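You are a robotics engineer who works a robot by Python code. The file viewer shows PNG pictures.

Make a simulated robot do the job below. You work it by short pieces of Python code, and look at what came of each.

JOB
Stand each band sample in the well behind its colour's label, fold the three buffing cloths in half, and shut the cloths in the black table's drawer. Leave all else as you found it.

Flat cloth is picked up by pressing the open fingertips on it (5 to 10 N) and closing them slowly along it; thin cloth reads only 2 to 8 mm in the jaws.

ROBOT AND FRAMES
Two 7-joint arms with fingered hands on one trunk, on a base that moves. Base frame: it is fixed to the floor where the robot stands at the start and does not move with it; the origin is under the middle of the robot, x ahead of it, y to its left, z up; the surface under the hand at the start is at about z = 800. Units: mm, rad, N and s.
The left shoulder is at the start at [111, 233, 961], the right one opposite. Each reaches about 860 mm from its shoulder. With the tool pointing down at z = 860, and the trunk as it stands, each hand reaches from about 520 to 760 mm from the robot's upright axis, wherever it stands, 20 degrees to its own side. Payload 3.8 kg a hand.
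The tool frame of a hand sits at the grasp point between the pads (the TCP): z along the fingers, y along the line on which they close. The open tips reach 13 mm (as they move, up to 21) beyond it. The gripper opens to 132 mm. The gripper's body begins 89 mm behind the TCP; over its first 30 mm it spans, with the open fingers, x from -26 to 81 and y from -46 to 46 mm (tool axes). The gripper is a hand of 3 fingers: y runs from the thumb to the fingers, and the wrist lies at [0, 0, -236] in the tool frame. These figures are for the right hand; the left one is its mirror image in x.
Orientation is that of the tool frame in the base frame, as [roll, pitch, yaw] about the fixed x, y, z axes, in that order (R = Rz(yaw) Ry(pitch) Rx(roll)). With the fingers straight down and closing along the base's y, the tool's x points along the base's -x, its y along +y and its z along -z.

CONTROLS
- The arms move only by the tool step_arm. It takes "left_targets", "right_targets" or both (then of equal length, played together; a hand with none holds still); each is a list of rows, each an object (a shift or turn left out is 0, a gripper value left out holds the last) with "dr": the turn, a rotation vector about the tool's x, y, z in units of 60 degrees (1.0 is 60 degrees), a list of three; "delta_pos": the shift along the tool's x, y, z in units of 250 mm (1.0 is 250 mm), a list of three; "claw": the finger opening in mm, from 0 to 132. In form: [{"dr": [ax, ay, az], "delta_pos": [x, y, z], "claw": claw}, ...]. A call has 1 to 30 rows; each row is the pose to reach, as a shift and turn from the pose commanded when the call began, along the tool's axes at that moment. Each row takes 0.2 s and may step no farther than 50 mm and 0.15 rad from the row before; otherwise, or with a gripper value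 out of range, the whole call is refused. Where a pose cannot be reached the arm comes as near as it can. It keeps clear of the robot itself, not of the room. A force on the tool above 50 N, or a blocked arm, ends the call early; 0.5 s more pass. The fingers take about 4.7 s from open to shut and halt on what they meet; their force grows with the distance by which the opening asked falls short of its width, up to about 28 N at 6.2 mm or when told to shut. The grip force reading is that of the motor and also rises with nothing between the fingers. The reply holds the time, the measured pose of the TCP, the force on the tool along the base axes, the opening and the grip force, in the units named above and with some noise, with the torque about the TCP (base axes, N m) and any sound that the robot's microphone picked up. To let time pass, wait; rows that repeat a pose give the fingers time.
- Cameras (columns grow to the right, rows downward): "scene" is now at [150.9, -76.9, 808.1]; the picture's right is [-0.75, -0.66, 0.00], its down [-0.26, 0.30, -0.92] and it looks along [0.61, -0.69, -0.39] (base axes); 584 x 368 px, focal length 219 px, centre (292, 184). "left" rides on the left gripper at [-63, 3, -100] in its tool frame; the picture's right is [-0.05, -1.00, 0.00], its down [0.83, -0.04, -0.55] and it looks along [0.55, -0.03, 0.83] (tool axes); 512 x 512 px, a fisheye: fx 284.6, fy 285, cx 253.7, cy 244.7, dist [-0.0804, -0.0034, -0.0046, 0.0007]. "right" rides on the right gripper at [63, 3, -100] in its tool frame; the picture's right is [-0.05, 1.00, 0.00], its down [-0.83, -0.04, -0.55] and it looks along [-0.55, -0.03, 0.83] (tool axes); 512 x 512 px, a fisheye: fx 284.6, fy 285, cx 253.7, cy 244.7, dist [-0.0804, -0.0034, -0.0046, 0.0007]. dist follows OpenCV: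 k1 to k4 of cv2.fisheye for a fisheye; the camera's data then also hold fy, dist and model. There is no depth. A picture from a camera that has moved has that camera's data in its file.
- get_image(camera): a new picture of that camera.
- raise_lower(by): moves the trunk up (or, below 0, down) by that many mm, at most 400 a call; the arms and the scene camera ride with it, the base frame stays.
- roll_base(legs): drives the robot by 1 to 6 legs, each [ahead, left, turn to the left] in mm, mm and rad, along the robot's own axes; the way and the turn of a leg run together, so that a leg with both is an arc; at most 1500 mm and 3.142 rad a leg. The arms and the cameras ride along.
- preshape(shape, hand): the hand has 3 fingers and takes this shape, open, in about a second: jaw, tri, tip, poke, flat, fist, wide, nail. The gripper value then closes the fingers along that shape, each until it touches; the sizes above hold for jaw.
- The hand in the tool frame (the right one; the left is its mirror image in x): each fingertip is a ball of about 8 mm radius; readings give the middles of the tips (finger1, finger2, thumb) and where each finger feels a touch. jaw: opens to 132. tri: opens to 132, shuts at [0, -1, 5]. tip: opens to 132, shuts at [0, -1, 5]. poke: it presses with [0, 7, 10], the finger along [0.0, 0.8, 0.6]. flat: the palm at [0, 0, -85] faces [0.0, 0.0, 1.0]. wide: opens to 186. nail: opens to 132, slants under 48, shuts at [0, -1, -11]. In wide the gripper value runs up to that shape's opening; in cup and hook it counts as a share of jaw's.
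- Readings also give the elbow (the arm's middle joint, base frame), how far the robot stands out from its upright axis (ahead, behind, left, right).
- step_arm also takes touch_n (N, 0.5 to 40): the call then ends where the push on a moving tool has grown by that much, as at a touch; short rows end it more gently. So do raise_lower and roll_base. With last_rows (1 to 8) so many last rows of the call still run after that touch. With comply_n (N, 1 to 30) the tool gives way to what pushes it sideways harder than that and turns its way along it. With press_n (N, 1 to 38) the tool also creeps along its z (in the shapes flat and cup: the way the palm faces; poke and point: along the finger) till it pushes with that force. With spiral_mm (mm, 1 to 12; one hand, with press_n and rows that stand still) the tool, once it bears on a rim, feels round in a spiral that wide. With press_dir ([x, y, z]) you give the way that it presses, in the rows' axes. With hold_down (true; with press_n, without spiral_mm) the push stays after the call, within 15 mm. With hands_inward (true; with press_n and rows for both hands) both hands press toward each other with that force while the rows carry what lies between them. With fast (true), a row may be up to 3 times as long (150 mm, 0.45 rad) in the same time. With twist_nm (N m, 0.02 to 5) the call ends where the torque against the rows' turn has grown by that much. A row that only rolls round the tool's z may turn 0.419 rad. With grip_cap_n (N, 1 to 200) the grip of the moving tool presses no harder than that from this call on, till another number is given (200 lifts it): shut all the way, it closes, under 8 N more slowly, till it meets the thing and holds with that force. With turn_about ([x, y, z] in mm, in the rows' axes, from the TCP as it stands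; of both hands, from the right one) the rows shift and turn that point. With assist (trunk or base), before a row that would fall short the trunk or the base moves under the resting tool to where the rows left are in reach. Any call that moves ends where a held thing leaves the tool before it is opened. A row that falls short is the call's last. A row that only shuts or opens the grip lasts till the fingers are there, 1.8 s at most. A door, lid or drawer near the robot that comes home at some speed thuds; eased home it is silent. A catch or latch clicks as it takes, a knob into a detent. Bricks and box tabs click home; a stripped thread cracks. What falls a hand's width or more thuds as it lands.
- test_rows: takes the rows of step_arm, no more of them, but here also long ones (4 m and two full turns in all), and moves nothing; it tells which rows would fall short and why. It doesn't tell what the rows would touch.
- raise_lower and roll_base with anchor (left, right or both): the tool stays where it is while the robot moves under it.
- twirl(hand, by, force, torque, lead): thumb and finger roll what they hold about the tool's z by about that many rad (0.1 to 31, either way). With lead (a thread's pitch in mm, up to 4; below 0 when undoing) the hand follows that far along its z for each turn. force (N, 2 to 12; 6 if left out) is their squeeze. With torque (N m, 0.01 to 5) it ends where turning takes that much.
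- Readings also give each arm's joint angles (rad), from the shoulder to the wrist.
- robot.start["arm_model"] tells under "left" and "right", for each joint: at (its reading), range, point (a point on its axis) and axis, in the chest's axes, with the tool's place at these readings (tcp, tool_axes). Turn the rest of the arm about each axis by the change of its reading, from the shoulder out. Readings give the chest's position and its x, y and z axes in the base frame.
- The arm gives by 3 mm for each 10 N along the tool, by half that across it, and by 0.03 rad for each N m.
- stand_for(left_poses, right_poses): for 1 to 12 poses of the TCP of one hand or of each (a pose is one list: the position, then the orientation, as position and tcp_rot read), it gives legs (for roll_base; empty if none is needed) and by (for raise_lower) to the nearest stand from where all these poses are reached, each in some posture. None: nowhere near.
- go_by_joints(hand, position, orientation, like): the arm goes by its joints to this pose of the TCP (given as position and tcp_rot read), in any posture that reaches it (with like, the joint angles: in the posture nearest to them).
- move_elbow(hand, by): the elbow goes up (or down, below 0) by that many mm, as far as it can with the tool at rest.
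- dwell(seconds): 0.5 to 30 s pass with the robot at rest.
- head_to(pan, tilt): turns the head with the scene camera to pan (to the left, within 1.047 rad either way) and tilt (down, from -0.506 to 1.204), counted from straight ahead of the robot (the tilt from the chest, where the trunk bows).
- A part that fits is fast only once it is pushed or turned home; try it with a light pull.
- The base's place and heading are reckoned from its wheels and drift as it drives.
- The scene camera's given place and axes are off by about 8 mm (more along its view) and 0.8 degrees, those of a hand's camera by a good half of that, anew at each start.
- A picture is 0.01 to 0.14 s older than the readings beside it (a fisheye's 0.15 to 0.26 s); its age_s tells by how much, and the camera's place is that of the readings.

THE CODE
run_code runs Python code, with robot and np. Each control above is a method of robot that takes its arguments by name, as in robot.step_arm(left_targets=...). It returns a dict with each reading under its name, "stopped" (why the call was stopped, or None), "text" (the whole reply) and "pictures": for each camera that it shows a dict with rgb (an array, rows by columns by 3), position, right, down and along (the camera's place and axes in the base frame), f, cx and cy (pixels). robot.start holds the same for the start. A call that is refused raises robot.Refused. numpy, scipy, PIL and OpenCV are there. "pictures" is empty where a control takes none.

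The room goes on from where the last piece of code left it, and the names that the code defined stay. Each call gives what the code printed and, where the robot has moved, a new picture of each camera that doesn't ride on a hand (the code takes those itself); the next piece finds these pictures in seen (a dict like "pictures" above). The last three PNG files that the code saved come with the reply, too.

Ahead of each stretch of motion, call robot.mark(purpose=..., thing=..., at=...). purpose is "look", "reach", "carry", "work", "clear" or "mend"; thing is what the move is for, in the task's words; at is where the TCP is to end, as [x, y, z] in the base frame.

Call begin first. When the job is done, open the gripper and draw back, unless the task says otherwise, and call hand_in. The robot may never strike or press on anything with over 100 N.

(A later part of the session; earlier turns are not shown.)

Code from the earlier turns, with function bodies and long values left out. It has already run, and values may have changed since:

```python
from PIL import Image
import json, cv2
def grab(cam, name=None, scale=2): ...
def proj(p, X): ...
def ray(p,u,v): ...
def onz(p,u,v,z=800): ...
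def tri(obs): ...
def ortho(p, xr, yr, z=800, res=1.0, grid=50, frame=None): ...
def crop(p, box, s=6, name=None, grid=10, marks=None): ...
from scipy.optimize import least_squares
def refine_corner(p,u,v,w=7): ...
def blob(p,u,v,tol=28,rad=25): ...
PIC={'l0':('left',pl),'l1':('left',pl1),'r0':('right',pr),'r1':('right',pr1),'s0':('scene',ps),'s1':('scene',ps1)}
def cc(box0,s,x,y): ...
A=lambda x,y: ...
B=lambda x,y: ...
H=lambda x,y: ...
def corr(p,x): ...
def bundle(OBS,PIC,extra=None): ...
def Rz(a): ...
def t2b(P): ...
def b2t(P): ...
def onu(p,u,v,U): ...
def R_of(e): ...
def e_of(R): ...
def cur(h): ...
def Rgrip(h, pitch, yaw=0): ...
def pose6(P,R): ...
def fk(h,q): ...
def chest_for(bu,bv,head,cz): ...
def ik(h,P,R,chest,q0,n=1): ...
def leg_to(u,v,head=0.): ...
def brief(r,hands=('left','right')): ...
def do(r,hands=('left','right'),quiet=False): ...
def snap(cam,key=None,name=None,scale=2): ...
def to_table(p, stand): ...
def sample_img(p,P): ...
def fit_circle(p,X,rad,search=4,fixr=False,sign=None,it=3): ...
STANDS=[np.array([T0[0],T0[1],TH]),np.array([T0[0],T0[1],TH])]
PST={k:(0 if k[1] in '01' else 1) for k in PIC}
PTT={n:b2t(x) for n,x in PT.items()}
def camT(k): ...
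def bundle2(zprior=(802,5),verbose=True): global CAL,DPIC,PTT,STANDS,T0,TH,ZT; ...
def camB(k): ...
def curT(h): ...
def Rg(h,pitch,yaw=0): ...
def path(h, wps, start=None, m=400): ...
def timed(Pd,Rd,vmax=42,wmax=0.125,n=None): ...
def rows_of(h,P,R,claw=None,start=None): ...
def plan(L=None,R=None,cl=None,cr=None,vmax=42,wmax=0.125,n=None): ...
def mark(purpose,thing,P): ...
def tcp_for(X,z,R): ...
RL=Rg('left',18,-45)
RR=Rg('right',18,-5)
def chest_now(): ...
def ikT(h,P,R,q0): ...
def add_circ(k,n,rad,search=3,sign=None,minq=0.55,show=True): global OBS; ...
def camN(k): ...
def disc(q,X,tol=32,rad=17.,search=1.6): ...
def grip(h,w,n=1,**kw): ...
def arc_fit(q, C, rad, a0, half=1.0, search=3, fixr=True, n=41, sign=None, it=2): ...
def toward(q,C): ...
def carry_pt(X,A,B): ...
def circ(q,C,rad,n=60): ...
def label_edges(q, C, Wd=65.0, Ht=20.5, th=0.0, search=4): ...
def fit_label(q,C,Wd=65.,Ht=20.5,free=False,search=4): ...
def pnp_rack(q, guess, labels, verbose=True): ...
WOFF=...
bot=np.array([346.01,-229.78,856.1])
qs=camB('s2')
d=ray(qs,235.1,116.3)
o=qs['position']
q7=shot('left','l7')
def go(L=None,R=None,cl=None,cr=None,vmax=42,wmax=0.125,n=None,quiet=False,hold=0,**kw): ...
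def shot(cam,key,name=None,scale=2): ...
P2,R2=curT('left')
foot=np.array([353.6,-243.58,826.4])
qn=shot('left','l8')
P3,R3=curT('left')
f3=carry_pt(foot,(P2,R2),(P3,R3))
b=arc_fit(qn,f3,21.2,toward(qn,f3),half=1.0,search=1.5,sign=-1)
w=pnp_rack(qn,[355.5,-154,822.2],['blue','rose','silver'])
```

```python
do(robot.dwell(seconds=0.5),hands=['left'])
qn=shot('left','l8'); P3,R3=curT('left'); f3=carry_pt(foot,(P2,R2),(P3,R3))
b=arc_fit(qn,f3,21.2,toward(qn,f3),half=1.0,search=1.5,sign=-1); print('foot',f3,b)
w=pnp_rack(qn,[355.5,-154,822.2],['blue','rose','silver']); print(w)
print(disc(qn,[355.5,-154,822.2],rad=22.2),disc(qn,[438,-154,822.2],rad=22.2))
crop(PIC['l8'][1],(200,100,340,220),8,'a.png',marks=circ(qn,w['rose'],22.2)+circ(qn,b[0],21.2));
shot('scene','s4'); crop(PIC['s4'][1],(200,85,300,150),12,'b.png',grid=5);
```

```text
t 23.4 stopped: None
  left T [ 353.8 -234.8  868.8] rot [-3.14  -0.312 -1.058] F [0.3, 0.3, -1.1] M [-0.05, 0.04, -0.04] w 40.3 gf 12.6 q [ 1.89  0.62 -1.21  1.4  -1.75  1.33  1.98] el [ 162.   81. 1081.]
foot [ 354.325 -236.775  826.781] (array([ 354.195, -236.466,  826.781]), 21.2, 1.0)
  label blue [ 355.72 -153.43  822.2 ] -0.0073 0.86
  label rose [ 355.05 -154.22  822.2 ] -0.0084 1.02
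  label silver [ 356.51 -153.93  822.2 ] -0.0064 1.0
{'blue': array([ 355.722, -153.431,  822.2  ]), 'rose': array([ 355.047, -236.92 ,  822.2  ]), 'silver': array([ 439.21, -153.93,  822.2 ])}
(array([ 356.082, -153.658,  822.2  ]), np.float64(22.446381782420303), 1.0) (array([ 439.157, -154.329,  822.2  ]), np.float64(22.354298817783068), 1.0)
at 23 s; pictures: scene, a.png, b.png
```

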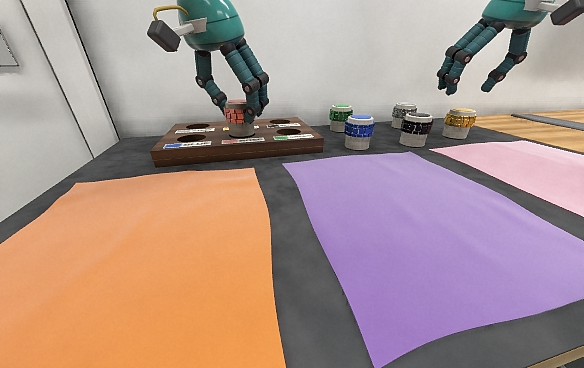

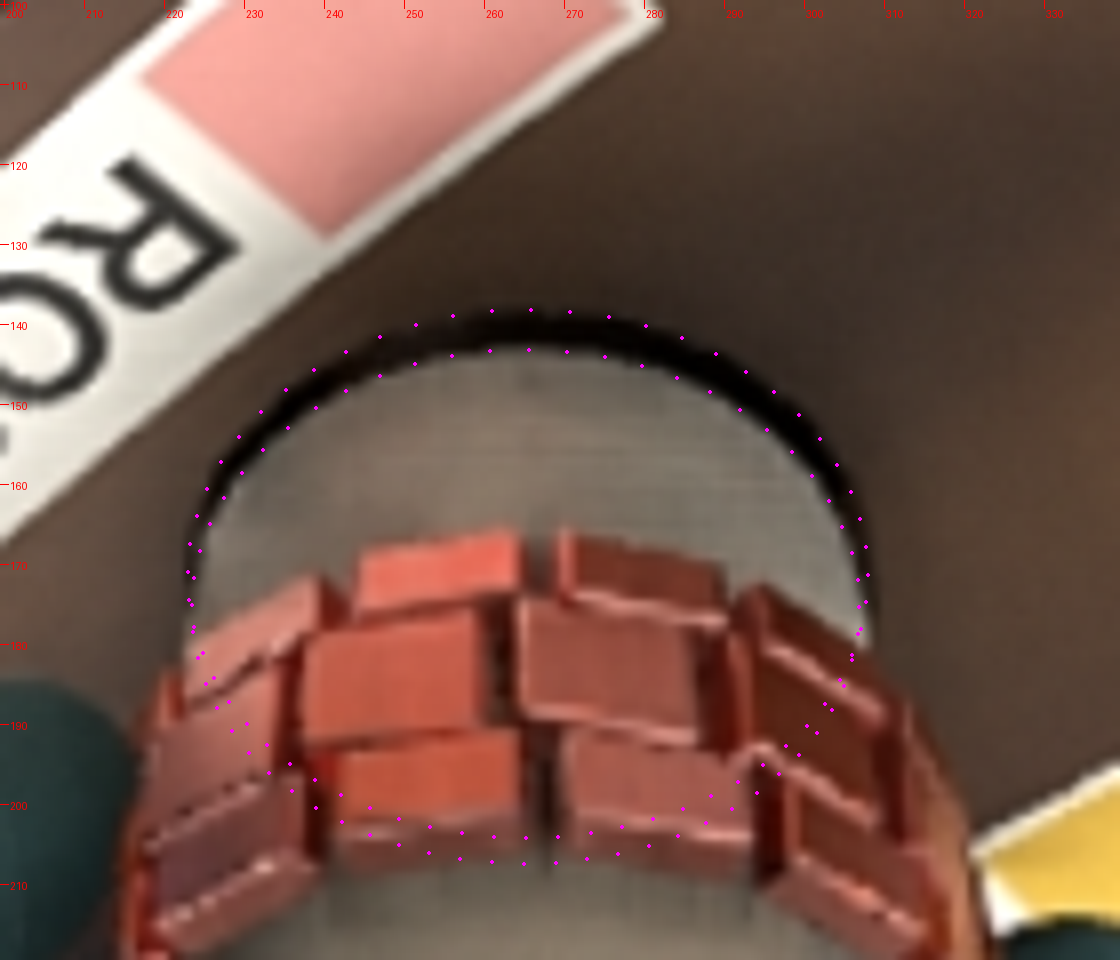

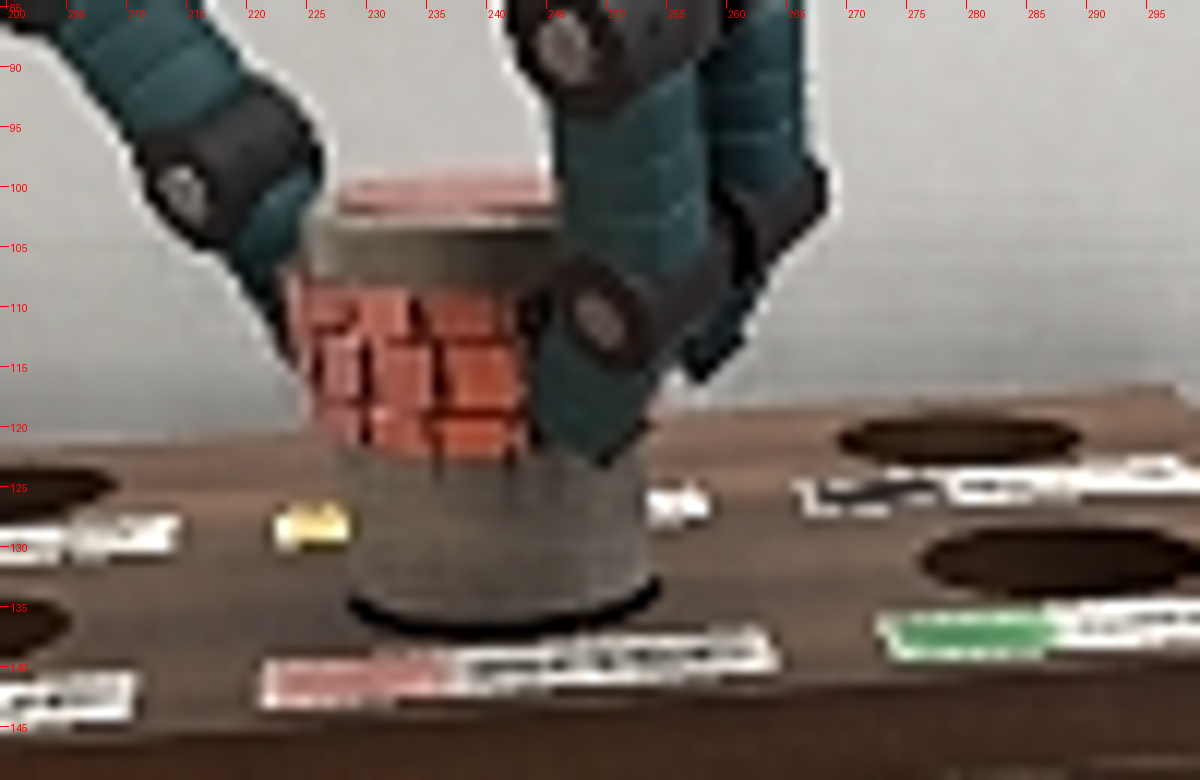

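```python
def descend(h,dxy,depth,touch=4,step=4.):
    P,R=curT(h); n=int(np.ceil(depth/step)); Ps=[P+[dxy[0],dxy[1],-depth*(i+1)/n] for i in range(n)]
    r=do(robot.step_arm(**{h+'_targets':rows_of(h,Ps,[R]*n)},touch_n=touch),hands=[h]); print('sank',(P-curT(h)[0]).round(1)); return r
r=descend('left',[0.6,-0.2],22)
shot('scene','s4'); crop(PIC['s4'][1],(200,85,300,150),12,'b.png',grid=5);
```

```text
t 25.2 stopped: stopped in row 6 (left hand): the force on the tool changed by as much as was asked; the commanded pose now lies on the row's line, as far along as the tool got
  left T [ 354.8 -235.1  854.3] rot [-3.14  -0.312 -1.058] F [0.6, 0.2, 0.3] M [-0.07, 0.04, -0.04] w 40.3 gf 12.2 q [ 1.87  0.61 -1.22  1.4  -1.77  1.31  1.98] el [ 162.   80. 1073.]
  >> left joints allow a turn about the tool's z of: [4.887, -1.047]
  >> stopped in row 6 (left hand): the force on the tool changed by as much as was asked; the commanded pose now lies on the row's line, as far along as the tool got
sank [-1.   0.2 14.5]
at 25 s; pictures: scene, b.png
```

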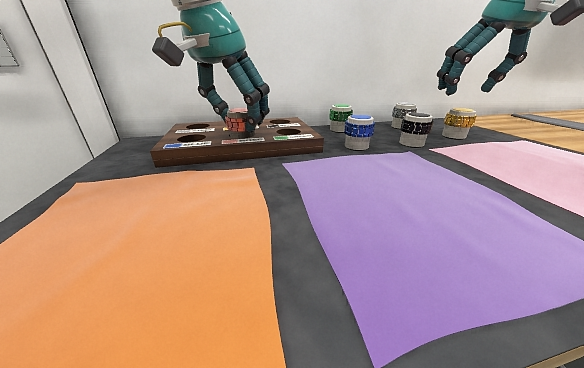

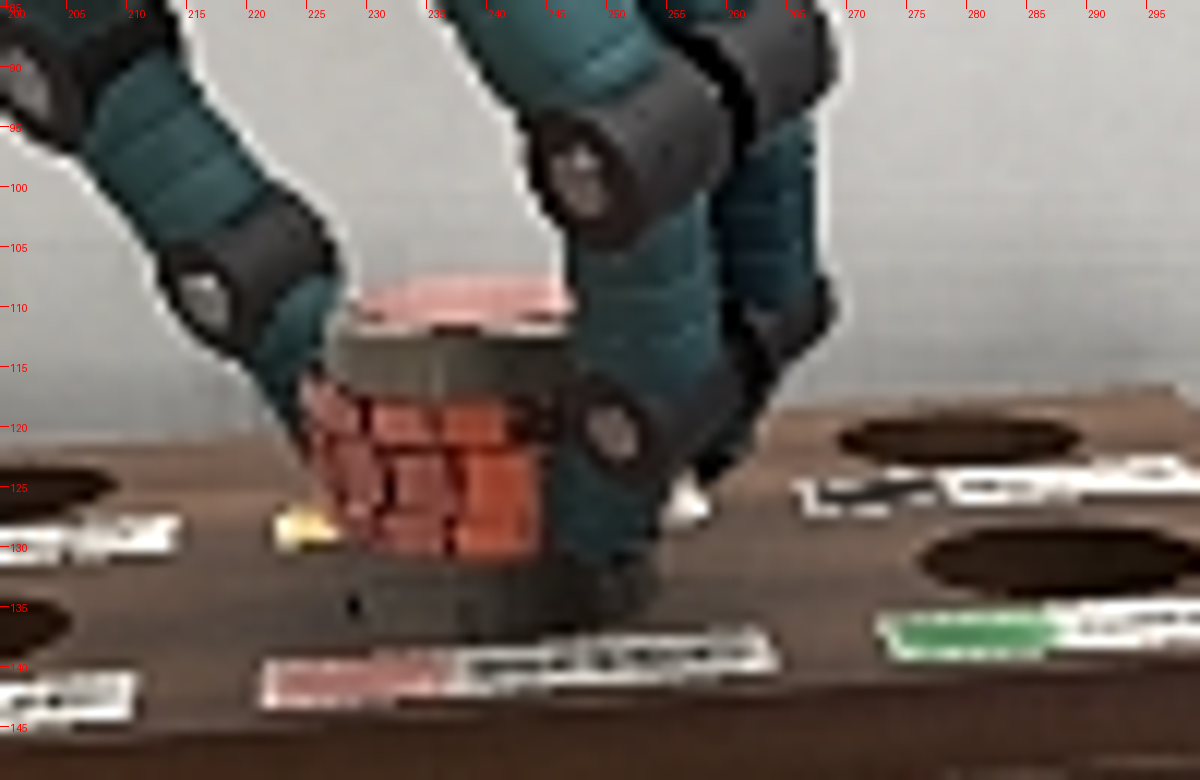

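```python
q=shot('right','r3'); P_r,R_r=curT('right')
SG={}
for n in ('gold','black','silver'):
    o=disc(q,[*PTT['T'+n][:2],852]); SG[n]=o[0]; print(n,PTT['T'+n].round(1),o)
P,R=curT('left'); park=np.array([190,15,930.])
mark("clear","rose band sample",park)
grip('left',62)
go(L=[(P+[0,0,38],RL),(P+[-45,55,70],None),(park,Rg('left',0,-70))],cl=62)
mark("reach","gold band sample",tcp_for(SG['gold'],837,RR))
go(R=[(tcp_for(SG['gold'],868,RR),RR),(tcp_for(SG['gold'],837,RR),RR)],cr=64,vmax=20)
r=grip('right',0,grip_cap_n=12); print(r['right_fingertips'])
q=shot('right','r4','a.png'); G0=curT('right')
Xs=disc(q,[*SG['gold'][:2],852]); print(Xs)
for zb in (799,800,801,802):
    C=np.array([Xs[0][0],Xs[0][1],zb]); print(zb,arc_fit(q,C,21.2,toward(q,C),half=1.2,fixr=False,sign=-1))
```

```text
gold [ 320.3 -664.8  850.9] (array([ 317.409, -668.993,  852.   ]), np.float64(17.338086965287477), 1.0)
black [ 300.8 -544.4  850.8] (array([ 297.911, -549.327,  852.   ]), np.float64(17.09021491729774), 1.0)
silver [ 414.3 -610.7  850.7] (array([ 411.191, -615.209,  852.   ]), np.float64(17.159976142903595), 0.7083333333333334)
t 26.3 stopped: None
  left T [ 354.7 -235.   854.1] rot [-3.14  -0.312 -1.058] F [0.2, 0.4, -0.2] M [-0.07, 0.03, -0.04] w 60.8 gf 0.0 q [ 1.87  0.61 -1.22  1.4  -1.77  1.31  1.98] el [ 162.   80. 1073.]
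  >> left joints allow a turn about the tool's z of: [4.887, -1.047]
t 29.0 stopped: None
  left T [189.7  15.9 929.7] rot [ 3.138 -0.002 -1.492] F [0.2, 0.0, 0.0] M [0.01, 0.02, -0.01] w 61.2 gf 0.0 q [ 1.79  1.35 -1.06  2.11 -1.38  1.65  1.54] el [  54.  281. 1137.]
  >> left joints allow a turn about the tool's z of: [4.538, -1.396]
t 30.4 stopped: None
  right T [ 316.  -668.9  842.3] rot [-3.138  0.316  2.784] F [-0.1, 0.1, 0.4] M [-0.01, 0.01, 0.0] w 63.7 gf 0.1 q [ 0.79  1.29 -0.08  1.63 -1.97  1.54  1.95] el [ -42. -722.  997.]
  >> right joints allow a turn about the tool's z of: [1.396, -4.887]
t 32.2 stopped: None
  right T [ 315.9 -669.   842.5] rot [-3.138  0.316  2.784] F [-0.3, 0.0, 0.4] M [-0.02, -0.02, 0.0] w 40.3 gf 12.2 q [ 0.79  1.29 -0.08  1.63 -1.97  1.54  1.95] el [ -42. -722.  997.]
  >> right joints allow a turn about the tool's z of: [1.396, -4.887]
[[11.4, 24.5, 4.9], [-12.3, 25.0, 4.7], [0.4, -32.6, 3.8]]
(array([ 318.276, -668.547,  852.   ]), np.float64(17.450060910282936), 0.9583333333333334)
799 (array([ 318.806, -669.81 ,  799.   ]), np.float64(21.44625240170077), 1.0)
800 (array([ 318.101, -669.709,  800.   ]), np.float64(21.317296651635953), 1.0)
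801 (array([ 317.334, -669.58 ,  801.   ]), np.float64(21.12991701566801), 1.0)
802 (array([ 316.549, -669.431,  802.   ]), np.float64(20.95654467815221), 1.0)
at 32 s; pictures: scene, a.png
```

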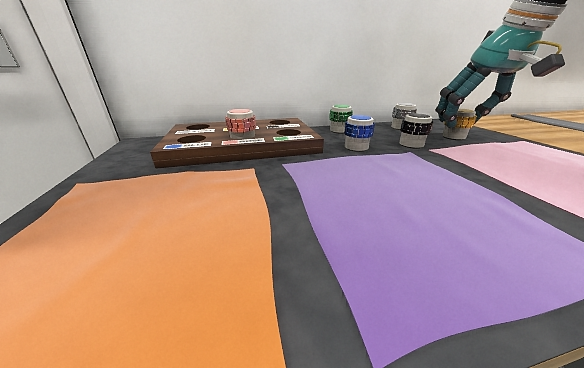

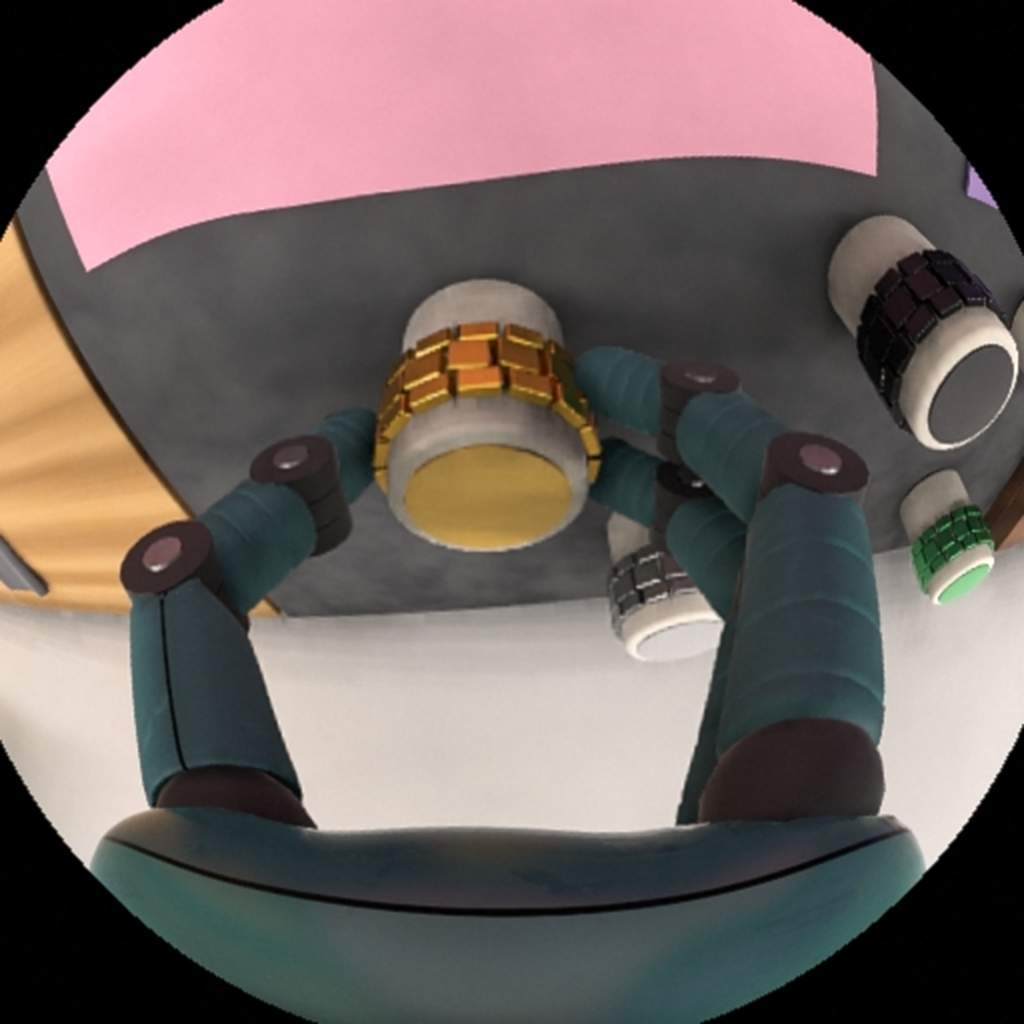

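```python
ZR=822.6
WELL={n:np.array([355.3,-154.2,ZR])+WOFF[n] for n in WOFF}; 
for n in WELL: WELL[n][:2]=PTT['W'+n][:2]
OFFR=np.array([-2.,-2.,0])
def carry_to(name,G,foot0,yaw,pitch=18,lift=72,via=None):
    h='right'; Rw=Rg(h,pitch,yaw); P0,R0=curT(h); loc=G[1].T@(foot0-G[0])
    tgt=WELL[name]+OFFR+[0,0,7]; Pe=tgt-Rw@loc; zc=P0[2]+lift
    dirn=(Pe-P0)*[1,1,0]; dirn/=np.linalg.norm(dirn)
    wps=[(P0+[0,0,lift*.55],R0),(np.append((P0+dirn*35)[:2],zc),Rg(h,pitch,yaw*.1+.9*np.degrees(np.arctan2(-R0[0,1],R0[1,1]))))]
    wps+=[(np.append((Pe-dirn*30)[:2],zc),Rw),(Pe+[0,0,24],Rw),(Pe,Rw)]
    a=plan(R=wps,vmax=40); t=robot.test_rows(**a)['text'].split('\n')[0]; print(t)
    assert t.startswith('every')
    mark("carry",{'silver':'steel'}.get(name,name)+" band sample",Pe-[0,0,18])
    do(robot.step_arm(**a),hands=[h]); do(robot.dwell(seconds=0.5),quiet=True)
def measure(name,G,foot0,key):
    q=shot('right',key); f=carry_pt(foot0,G,curT('right'))
    t=disc(q,f+[0,0,51.6]); 
    b=arc_fit(q,f+(t[0]-f)*[.8,.8,0],21.2,toward(q,f),half=1.0,search=3,sign=-1,it=3); print('foot pred',f.round(2),'foot',b,'top',t)
    g=WELL[name]+OFFR
    o=fit_label(q,g+[-35.9,0,0],67.1,18.6,search=5); o=fit_label(q,o[0],67.1,18.6,free=True,search=2); print('label',o)
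    w=o[0]+[35.9,0,0]
    wa=arc_fit(q,w,22.3,toward(q,w),half=0.8,search=1.3,sign=1,it=1); print('well by label',w.round(2),'by rim',wa)
    crop(PIC[key][1],(130,40,370,240),5,'a.png',marks=circ(q,w,22.3)+circ(q,b[0],21.2))
    return b[0],w,wa[0],q
foot0=np.array([317.8,-669.6,800.4])
carry_to('gold',G0,foot0,8)
f,w,wa,q=measure('gold',G0,foot0,'r5'); Image.fromarray(PIC['r5'][1]['rgb']).resize((1024,1024),Image.LANCZOS).save('b.png')
```

```text
every row is in reach
t 35.9 stopped: None
  right T [ 435.2 -239.8  873.1] rot [3.136 0.316 3.009] F [-0.1, -0.1, -0.5] M [0.02, 0.01, 0.02] w 40.7 gf 11.4 q [ 1.7   0.52 -0.78  1.17 -2.19  1.62  2.28] el [ 160. -458. 1024.]
  >> right joints allow a turn about the tool's z of: [1.047, -5.411]
foot pred [ 437.39 -239.35  830.29] foot (array([ 437.435, -239.097,  830.294]), 21.2, 1.0) top (array([ 438.781, -238.668,  881.894]), np.float64(17.47153913728699), 1.0)
label (array([410.69, 140.6 , 822.6 ]), np.float64(-0.0201), np.float64(824.13), np.float64(18.35), 0.25)
numpy/_core/fromnumeric.py:3860: RuntimeWarning: Mean of empty slice.
  return _methods._mean(a, axis=axis, dtype=dtype,
numpy/_core/_methods.py:144: RuntimeWarning: invalid value encountered in scalar divide
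  ret = ret.dtype.type(ret / rcount)
well by label [446.59 140.6  822.6 ] by rim (array([446.59, 140.6 , 822.6 ]), 22.3, nan)
at 36 s; pictures: scene, a.png, b.png
```

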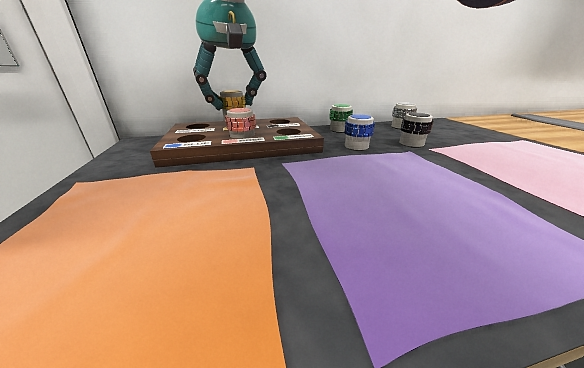

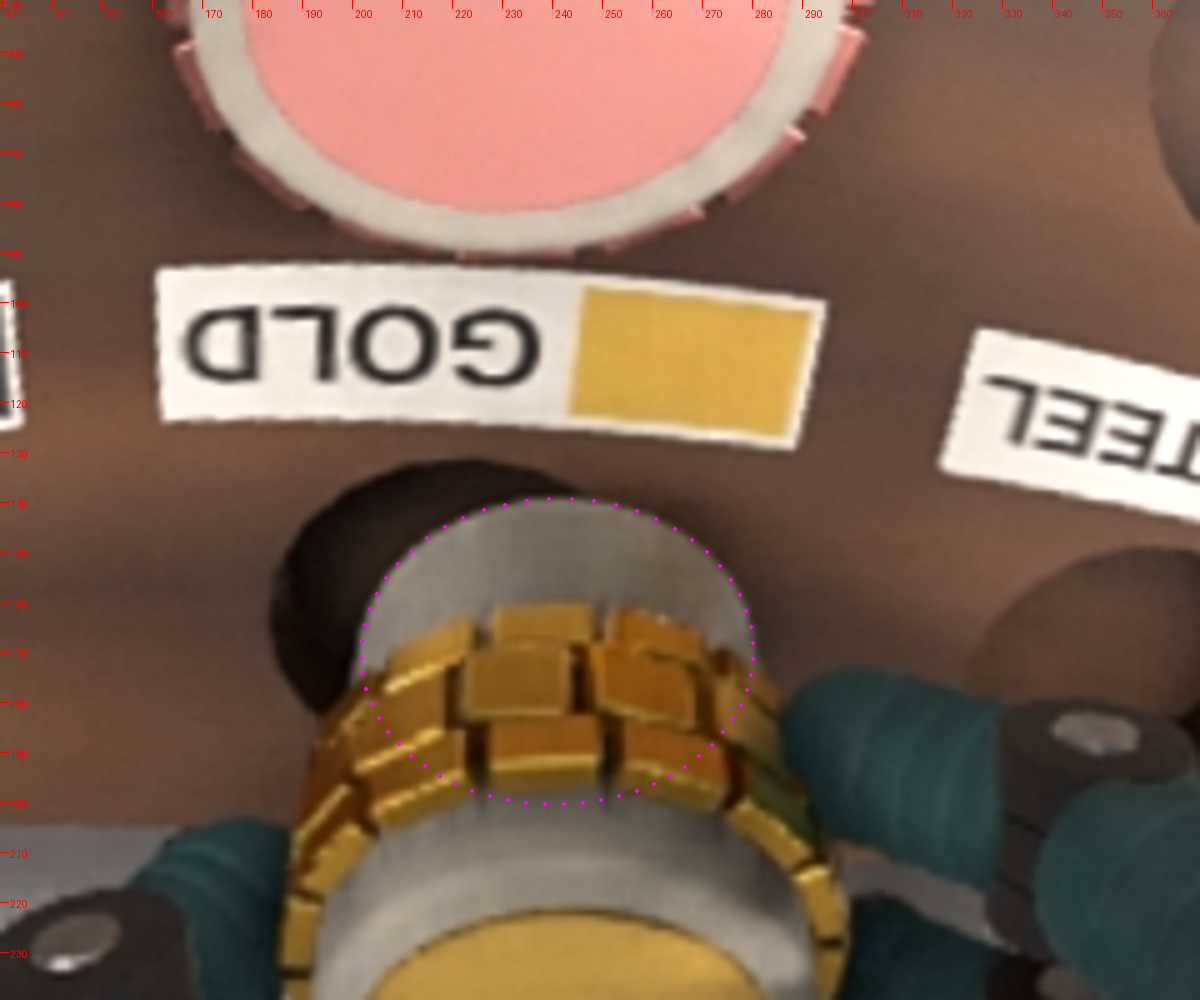

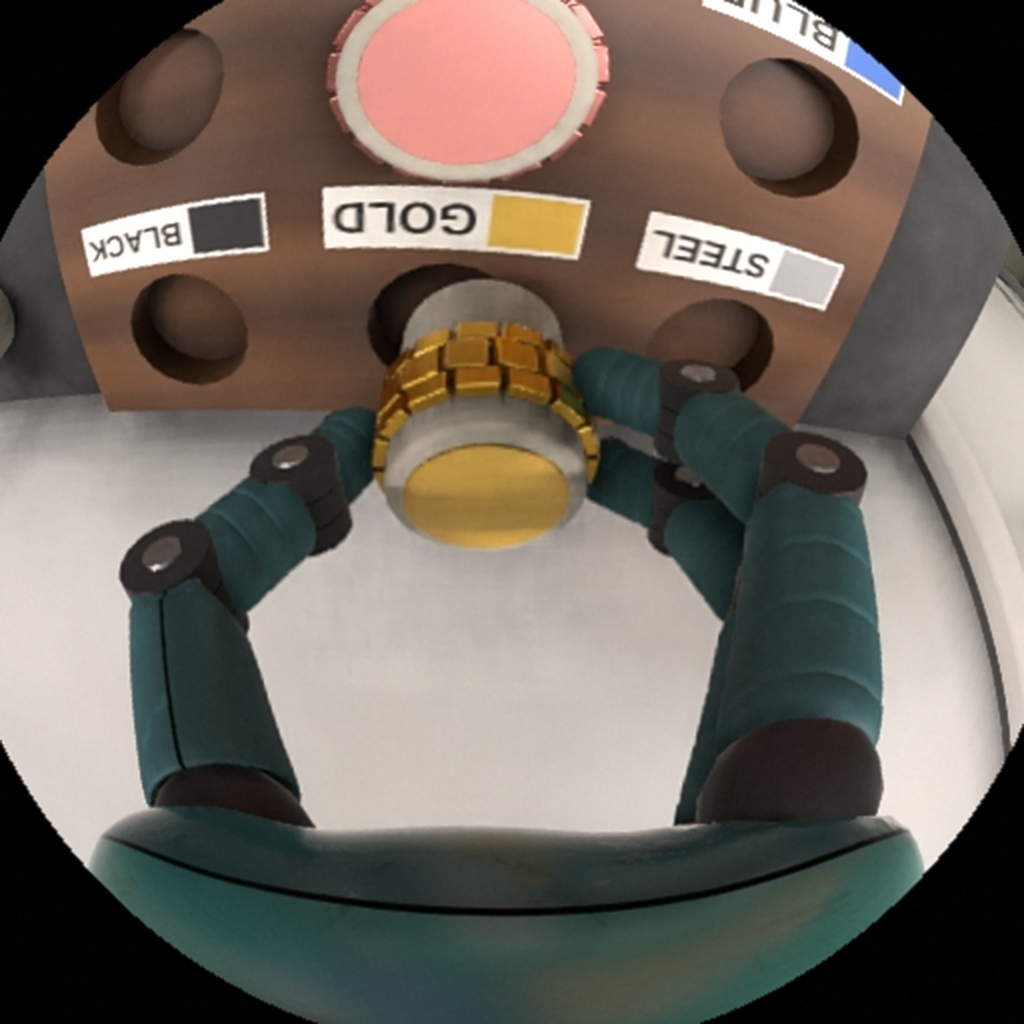

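```python
def rack_fit(q,off0,wells,labels,z=ZR):
    pts=[];mod=[]
    for n in wells:
        o=disc(q,np.array([355.3,-154.2,z])+WOFF[n]+off0,rad=22.3); print('  well',n,o[0].round(2),round(o[1],2),round(o[2],2))
        if o[2]>.75: pts.append(o[0]); mod.append(WOFF[n])
    for n in labels:
        C=np.array([355.3-35.9,-154.2,z])+WOFF[n]+off0
        try: o=fit_label(q,C,67.1,18.6,search=5)
        except Exception: continue
        print('  label',n,(o[0]+[35.9,0,0]).round(2),o[1],o[4])
        if o[4]>.8: pts.append(o[0]); mod.append(WOFF[n]+[-35.9,0,0])
    pts=np.array(pts); mod=np.array(mod); o=q['position']
    def f(x): 
        Pz=o+(pts-o)*((x[3]-o[2])/(z-o[2])); return np.concatenate([((mod@Rz(x[2]).T)[:,:2]+x[:2]-Pz[:,:2]).ravel()/.3,[(x[3]-z)/3,(x[2]+.007)/.02]])
    s=least_squares(f,[355,-154,0,z]); x=s.x; print('  rack',x,'rms',np.sqrt(np.mean(s.fun[:-2]**2))*.3)
    return {n:np.append((Rz(x[2])@WOFF[n])[:2]+x[:2],x[3]) for n in WOFF}
Wn=rack_fit(q,np.array([-2,-10,0]),['blue','green','black'],['gold','black','silver'])
w=Wn['gold']; print(w,arc_fit(q,w,22.3,np.radians(225),half=0.7,search=1.5,sign=1,it=1), f)
shot('scene','s4'); crop(PIC['s4'][1],(190,70,300,150),11,'b.png',grid=5);
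```

```text
Traceback (most recent call last):
  File "code32", line 18, in <module>
    Wn=rack_fit(q,np.array([-2,-10,0]),['blue','green','black'],['gold','black','silver'])
  File "code32", line 5, in rack_fit
    o=disc(q,np.array([355.3,-154.2,z])+WOFF[n]+off0,rad=22.3); print('  well',n,o[0].round(2),round(o[1],2),round(o[2],2))
  File "code17", line 11, in disc
    d=gx[ii,jj]*np.cos(an)[:,None]+gy[ii,jj]*np.sin(an)[:,None]
      ~~^^^^^^^
IndexError: index 161 is out of bounds for axis 1 with size 161
at 36 s; pictures: none, as the robot has not moved
```

```python
def disc(q,X,tol=32,rad=17.2,search=1.6):
    X=np.array(X,float); g=np.arange(-36,36.01,0.4); A_,B_=np.meshgrid(g,g,indexing='ij')
    I=sample_img(q,X+np.stack([A_,B_,0*A_],-1)); I=cv2.GaussianBlur(I,(0,0),1)
    gx=np.gradient(I,axis=0); gy=np.gradient(I,axis=1)
    an=np.linspace(0,2*np.pi,48,endpoint=False); c0=len(g)//2; k=np.arange(-25,26)
    ii=np.round(c0+k[:,None,None]+rad/.4*np.cos(an)).astype(int); jj=np.round(c0+k[None,:,None]+rad/.4*np.sin(an)).astype(int)
    d=gx[ii,jj]*np.cos(an)[:,None]+gy[ii,jj]*np.sin(an)[:,None]
    s=np.linalg.norm(np.median(d,2),axis=-1)+0.3*np.linalg.norm(d.mean(2),axis=-1)
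    i,j=np.unravel_index(s.argmax(),s.shape); X[:2]+=[k[i]*.4,k[j]*.4]
    return fit_circle(q,X,rad,search,it=1)
Wn=rack_fit(q,np.array([-2,-10,0]),['blue','green','black'],['gold','black','silver'])
w=Wn['gold']; print(w,arc_fit(q,w,22.3,np.radians(225),half=0.7,search=1.5,sign=1,it=1), f)
shot('scene','s4'); crop(PIC['s4'][1],(190,70,300,150),11,'b.png',grid=5);
```

```text
well blue [ 358.61 -166.82  822.6 ] 21.88 0.92
  well green [ 354.98 -329.02  822.6 ] 22.08 0.74
  well black [ 436.69 -331.42  822.6 ] 22.07 0.99
  label gold [ 438.73 -249.32  822.6 ] -0.0194 0.77
  label black [ 437.03 -330.9   822.6 ] -0.021 0.8
  label silver [ 440.41 -166.77  822.6 ] -0.0202 0.7
  rack [ 358.814 -165.639   -0.021  820.666] rms 0.015171530336577328
[ 439.799 -250.018  820.666] (array([ 439.782, -249.661,  820.666]), 22.3, 1.0) [ 437.435 -239.097  830.294]
at 36 s; pictures: b.png
```

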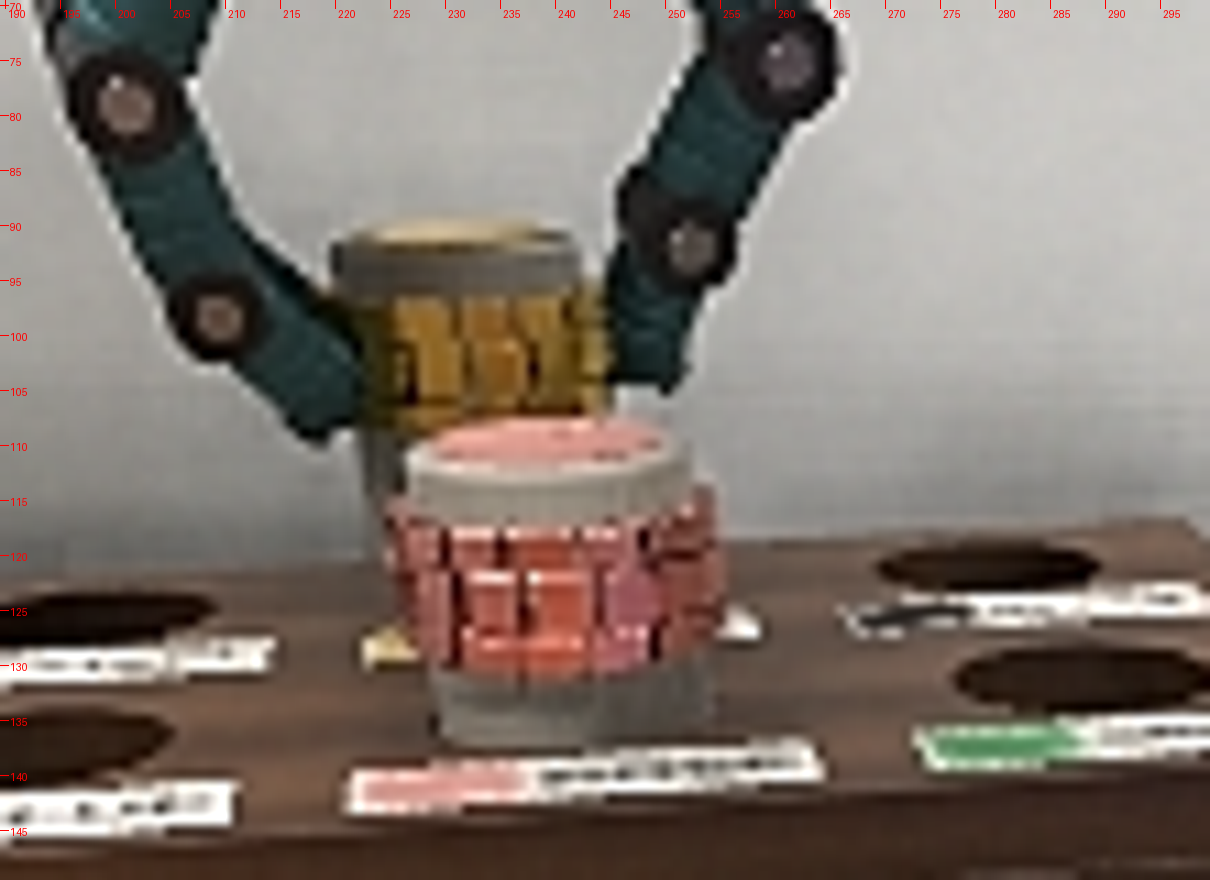

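```python
def insert(h,f,w,touch=4):
    P,R=curT(h); d=np.append((w-f)[:2],0); gap=f[2]-w[2]; 
    nl=max(2,int(np.ceil(np.linalg.norm(d)/4)))
    Ps=[P+d*(i+1)/nl-[0,0,(gap-5)*(i+1)/nl] for i in range(nl)]
    Ps+=[P+d-[0,0,z] for z in np.arange(gap-3,gap+17,3.5)]
    r=do(robot.step_arm(**{h+'_targets':rows_of(h,Ps,[R]*len(Ps))},touch_n=touch),hands=[h]); mv=curT(h)[0]-P
    print('moved',mv.round(1),'asked',d.round(1),'depth in well',round(-mv[2]-gap,1)); return -mv[2]-gap
insert('right',f,np.array([439.8,-249.8,820.7]))
q=shot('right','tmp'); crop(PIC['tmp'][1],(130,40,370,300),4,'a.png');
```

```text
t 38.5 stopped: None
  right T [ 437.4 -250.3  850.6] rot [3.137 0.316 3.009] F [0.0, -0.4, 3.3] M [-0.03, 0.0, 0.0] w 40.7 gf 11.9 q [ 1.66  0.53 -0.79  1.18 -2.21  1.58  2.27] el [ 156. -466. 1012.]
  >> right joints allow a turn about the tool's z of: [1.047, -5.411]
moved [  1.9 -10.8 -21.8] asked [  2.4 -10.7   0. ] depth in well 12.2
at 39 s; pictures: scene, a.png
```

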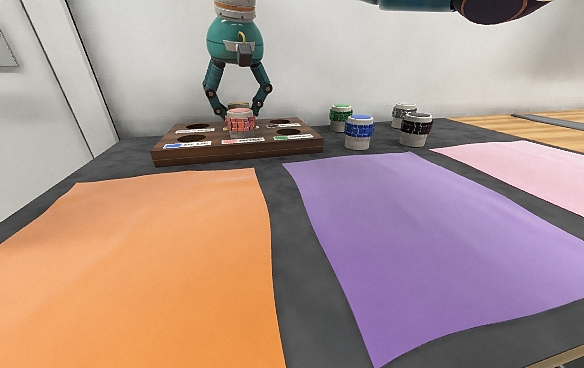

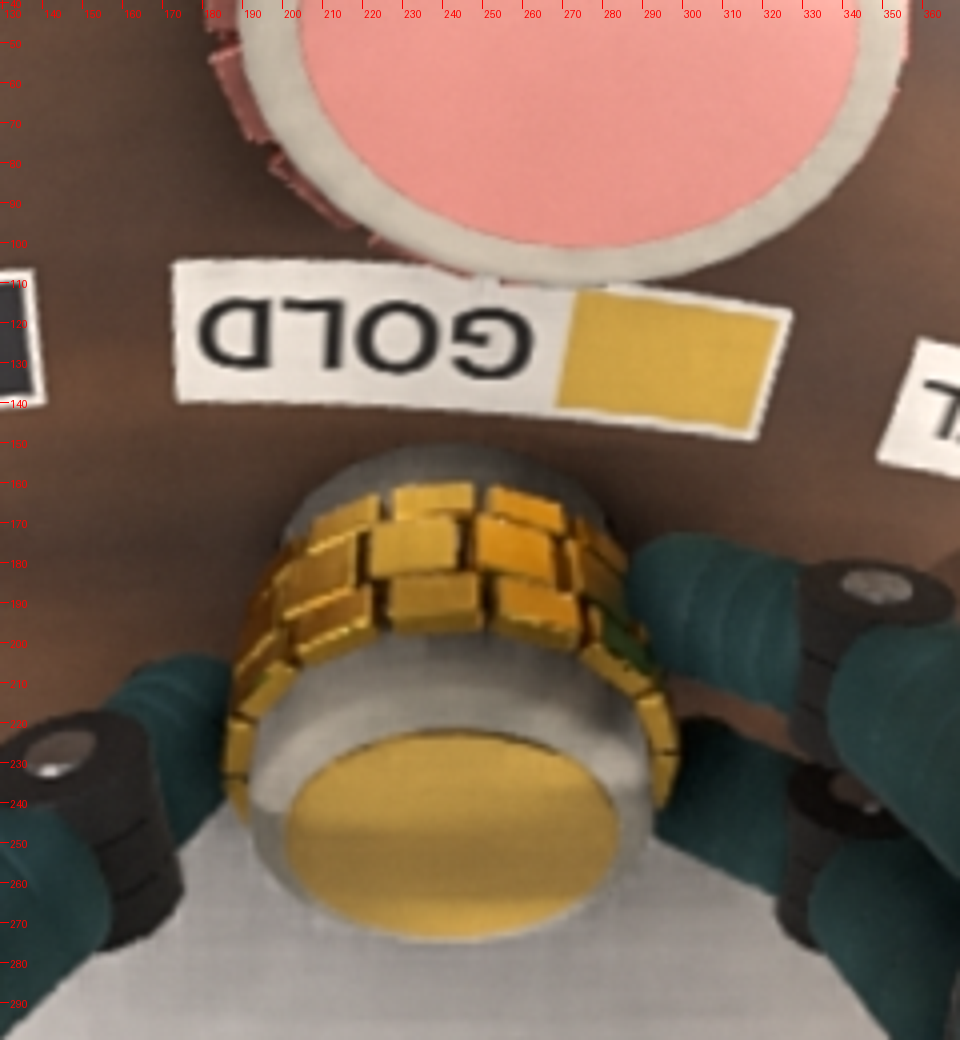

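```python
def next_pick(prev,name,X,yaw,key,w=66):
    h='right'; P,R=curT(h); Rn=Rg(h,18,yaw); Pg=tcp_for(X,837,Rn); nm={'silver':'steel'}
    mark("clear",nm.get(prev,prev)+" band sample",P+[0,0,45]); do(robot.step_arm(right_targets=[{'claw':w}]),quiet=True)
    mark("reach",nm.get(name,name)+" band sample",Pg)
    dirn=(Pg-P)*[1,1,0]; dirn/=np.linalg.norm(dirn); zc=908
    wps=[(P+[0,0,36],R),(np.append((P+dirn*30)[:2],zc),R),(np.append((Pg-dirn*30)[:2],zc-4),Rn),(Pg+[0,0,34],Rn),(Pg,Rn)]
    a=plan(R=wps,cr=w,vmax=40); t=robot.test_rows(**a)['text'].split('\n')[0]; assert t.startswith('every'),t
    do(robot.step_arm(**a),hands=[h])
    r=grip(h,0,grip_cap_n=12); print(r['right_fingertips'])
    q=shot('right',key,'a.png'); Xs=disc(q,[X[0],X[1]+3,852]); print(Xs)
    C=np.array([Xs[0][0],Xs[0][1]-.5,800.4]); b=arc_fit(q,C,21.2,toward(q,C),half=1.2,sign=-1); print(b)
    return curT(h),b[0],q
G0,foot0,q=next_pick('gold','silver',np.array([411.8,-618.5]),-5,'r6')
```

```text
t 43.9 stopped: None
  right T [ 409.7 -619.1  840.6] rot [-3.136  0.318  2.783] F [-0.2, 0.0, 0.2] M [0.0, -0.01, 0.0] w 65.9 gf 0.1 q [ 1.25  1.18 -0.52  1.31 -1.99  1.46  1.96] el [  48. -674. 1018.]
  >> right joints allow a turn about the tool's z of: [1.396, -4.887]
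t 45.9 stopped: None
  right T [ 409.9 -618.6  840.5] rot [-3.136  0.318  2.783] F [0.2, -0.1, 0.1] M [0.01, 0.0, 0.01] w 41.8 gf 12.1 q [ 1.26  1.18 -0.52  1.31 -1.99  1.46  1.96] el [  48. -674. 1018.]
  >> right joints allow a turn about the tool's z of: [1.396, -4.887]
[[11.8, 24.7, 5.3], [-12.2, 24.4, 4.9], [-1.2, -33.3, 4.5]]
(array([ 409.801, -618.096,  852.   ]), np.float64(17.512775716228997), 0.861111111111111)
(array([ 410.629, -618.683,  800.4  ]), 21.2, 1.0)
at 46 s; pictures: scene, a.png
```

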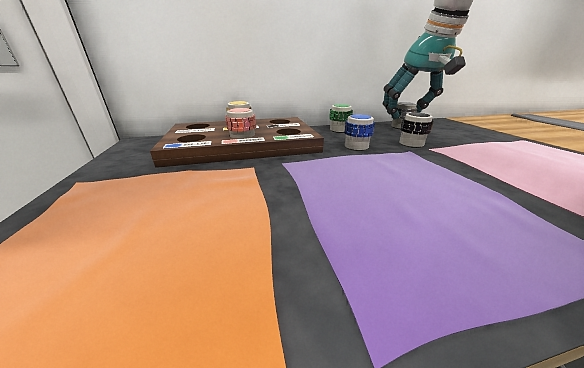

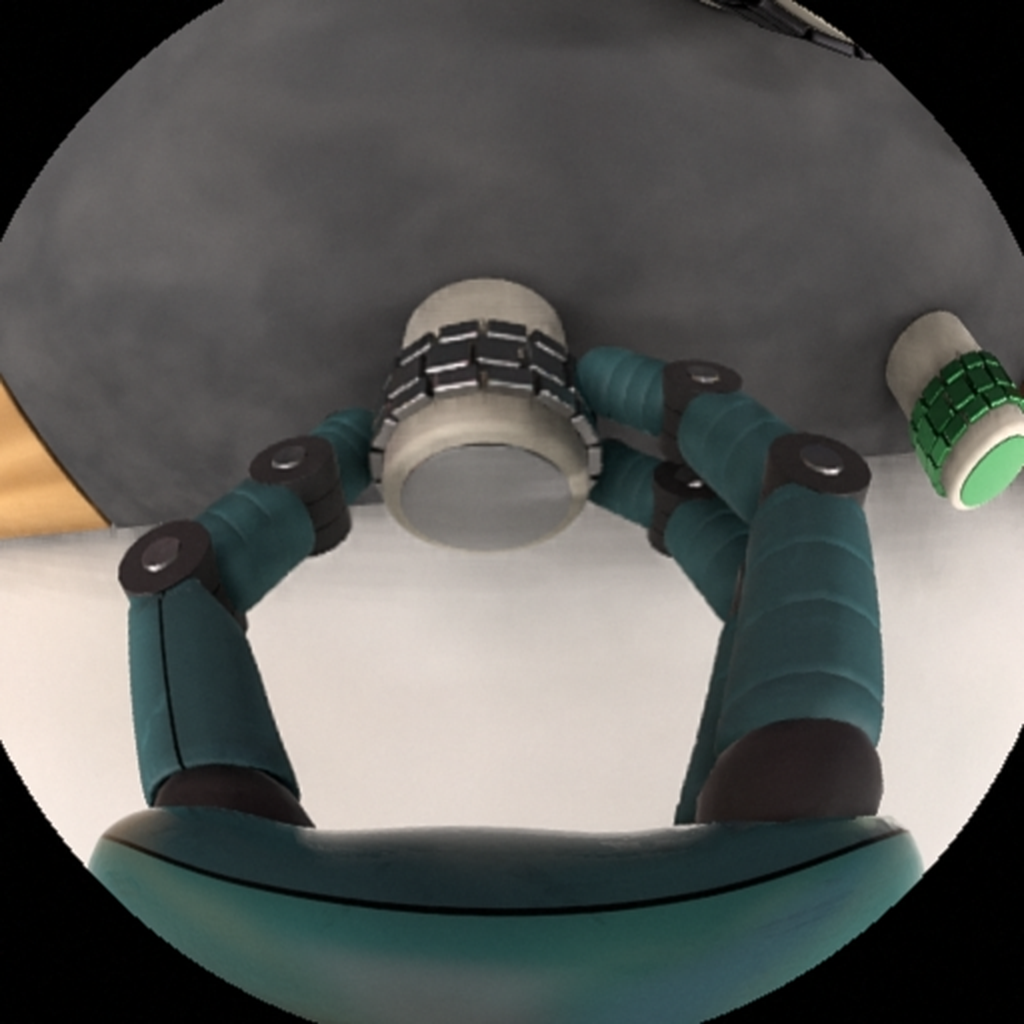

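```python
WELL={n:Wn[n].copy() for n in Wn}; OFFR=np.array([0.,-1.,0])
print('green seen at',disc(q,[428,-462,852]))
def measure(name,G,foot0,key,wells,labels):
    q=shot('right',key); f=carry_pt(foot0,G,curT('right'))
    t=disc(q,f+[0,0,51.6]); 
    b=arc_fit(q,f,21.2,toward(q,f),half=1.0,search=2.5,sign=-1,it=3); print('foot pred',f.round(2),'foot',b,'top',t)
    pts=[];mod=[];z=WELL[name][2]
    for n in wells:
        o=disc(q,WELL[n]+OFFR,rad=22.3); print('  well',n,o[0].round(2),round(o[1],2),round(o[2],2))
        if o[2]>.7: pts.append(o[0]); mod.append(WOFF[n])
    sizes=[]
    for n in labels:
        try:
            o=fit_label(q,WELL[n]+OFFR+[-35.9,0.7,0],67.1,18.6,search=6); o=fit_label(q,o[0],67.1,18.6,free=True,search=2)
        except Exception: continue
        print('  label',n,(o[0]+[35.9,0,0]).round(2),o[1:])
        if o[4]>.8 and abs(o[2]-67)<2.5: pts.append(o[0]); mod.append(WOFF[n]+[-35.9,0,0]); sizes.append((o[2],o[1]))
    pts=np.array(pts); mod=np.array(mod); o=q['position']
    def ff(x):
        k=(x[3]-o[2])/(z-o[2]); Pz=o+(pts-o)*k
        return np.concatenate([((mod@Rz(x[2]).T)[:,:2]+x[:2]-Pz[:,:2]).ravel()/.3,[(s*k-67.1)/.4 for s,_ in sizes],[(a-x[2])/.005 for _,a in sizes],[(x[3]-z)/3,(x[2]+.015)/.02]])
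    s=least_squares(ff,[355,-160,0,z]); x=s.x; print('  rack',x,'res',s.fun.round(1))
    Wn={n:np.append((Rz(x[2])@WOFF[n])[:2]+x[:2],x[3]) for n in WOFF}; w=Wn[name]
    print('well',w,'foot',b[0],'delta',(w-b[0]).round(2))
    crop(PIC[key][1],(100,20,400,260),4,'a.png',marks=circ(q,w,22.3)+circ(q,b[0],21.2))
    return b[0],w,Wn,q
carry_to('silver',G0,foot0,10,lift=80)
f,w,Wn2,q=measure('silver',G0,foot0,'r7',['blue'],['silver','gold'])
```

```text
green seen at (array([ 421.92 , -466.664,  852.   ]), np.float64(17.25032142150158), 0.6805555555555556)
every row is in reach
t 49.5 stopped: None
  right T [ 441.2 -168.3  869.4] rot [3.136 0.312 3.041] F [-0.3, 0.0, -0.6] M [0.0, -0.04, 0.01] w 41.8 gf 12.3 q [ 1.82  0.34 -0.85  0.93 -2.2   1.54  2.26] el [ 162. -391. 1042.]
  >> right joints allow a turn about the tool's z of: [0.873, -5.236]
foot pred [ 441.67 -168.02  829.4 ] foot (array([ 441.674, -167.953,  829.399]), 21.2, 1.0) top (array([ 440.998, -168.174,  880.999]), np.float64(17.56379116104997), 0.8333333333333334)
  well blue [ 359.29 -166.1   820.67] 22.4 0.72
  label silver [ 442.07 -167.2   820.67] (np.float64(-0.0237), np.float64(67.09), np.float64(18.51), 1.0)
  label gold [ 440.24 -250.42  820.67] (np.float64(-0.0229), np.float64(67.44), np.float64(18.55), 1.0)
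  rack [ 359.213 -166.22    -0.023  821.199] res [-0.1 -0.2  0.2 -0.2 -0.1  0.4 -0.7  0.2 -0.1  0.1  0.2 -0.4]
well [ 441.891 -168.135  821.199] foot [ 441.674 -167.953  829.399] delta [ 0.22 -0.18 -8.2 ]
at 50 s; pictures: scene, a.png
```

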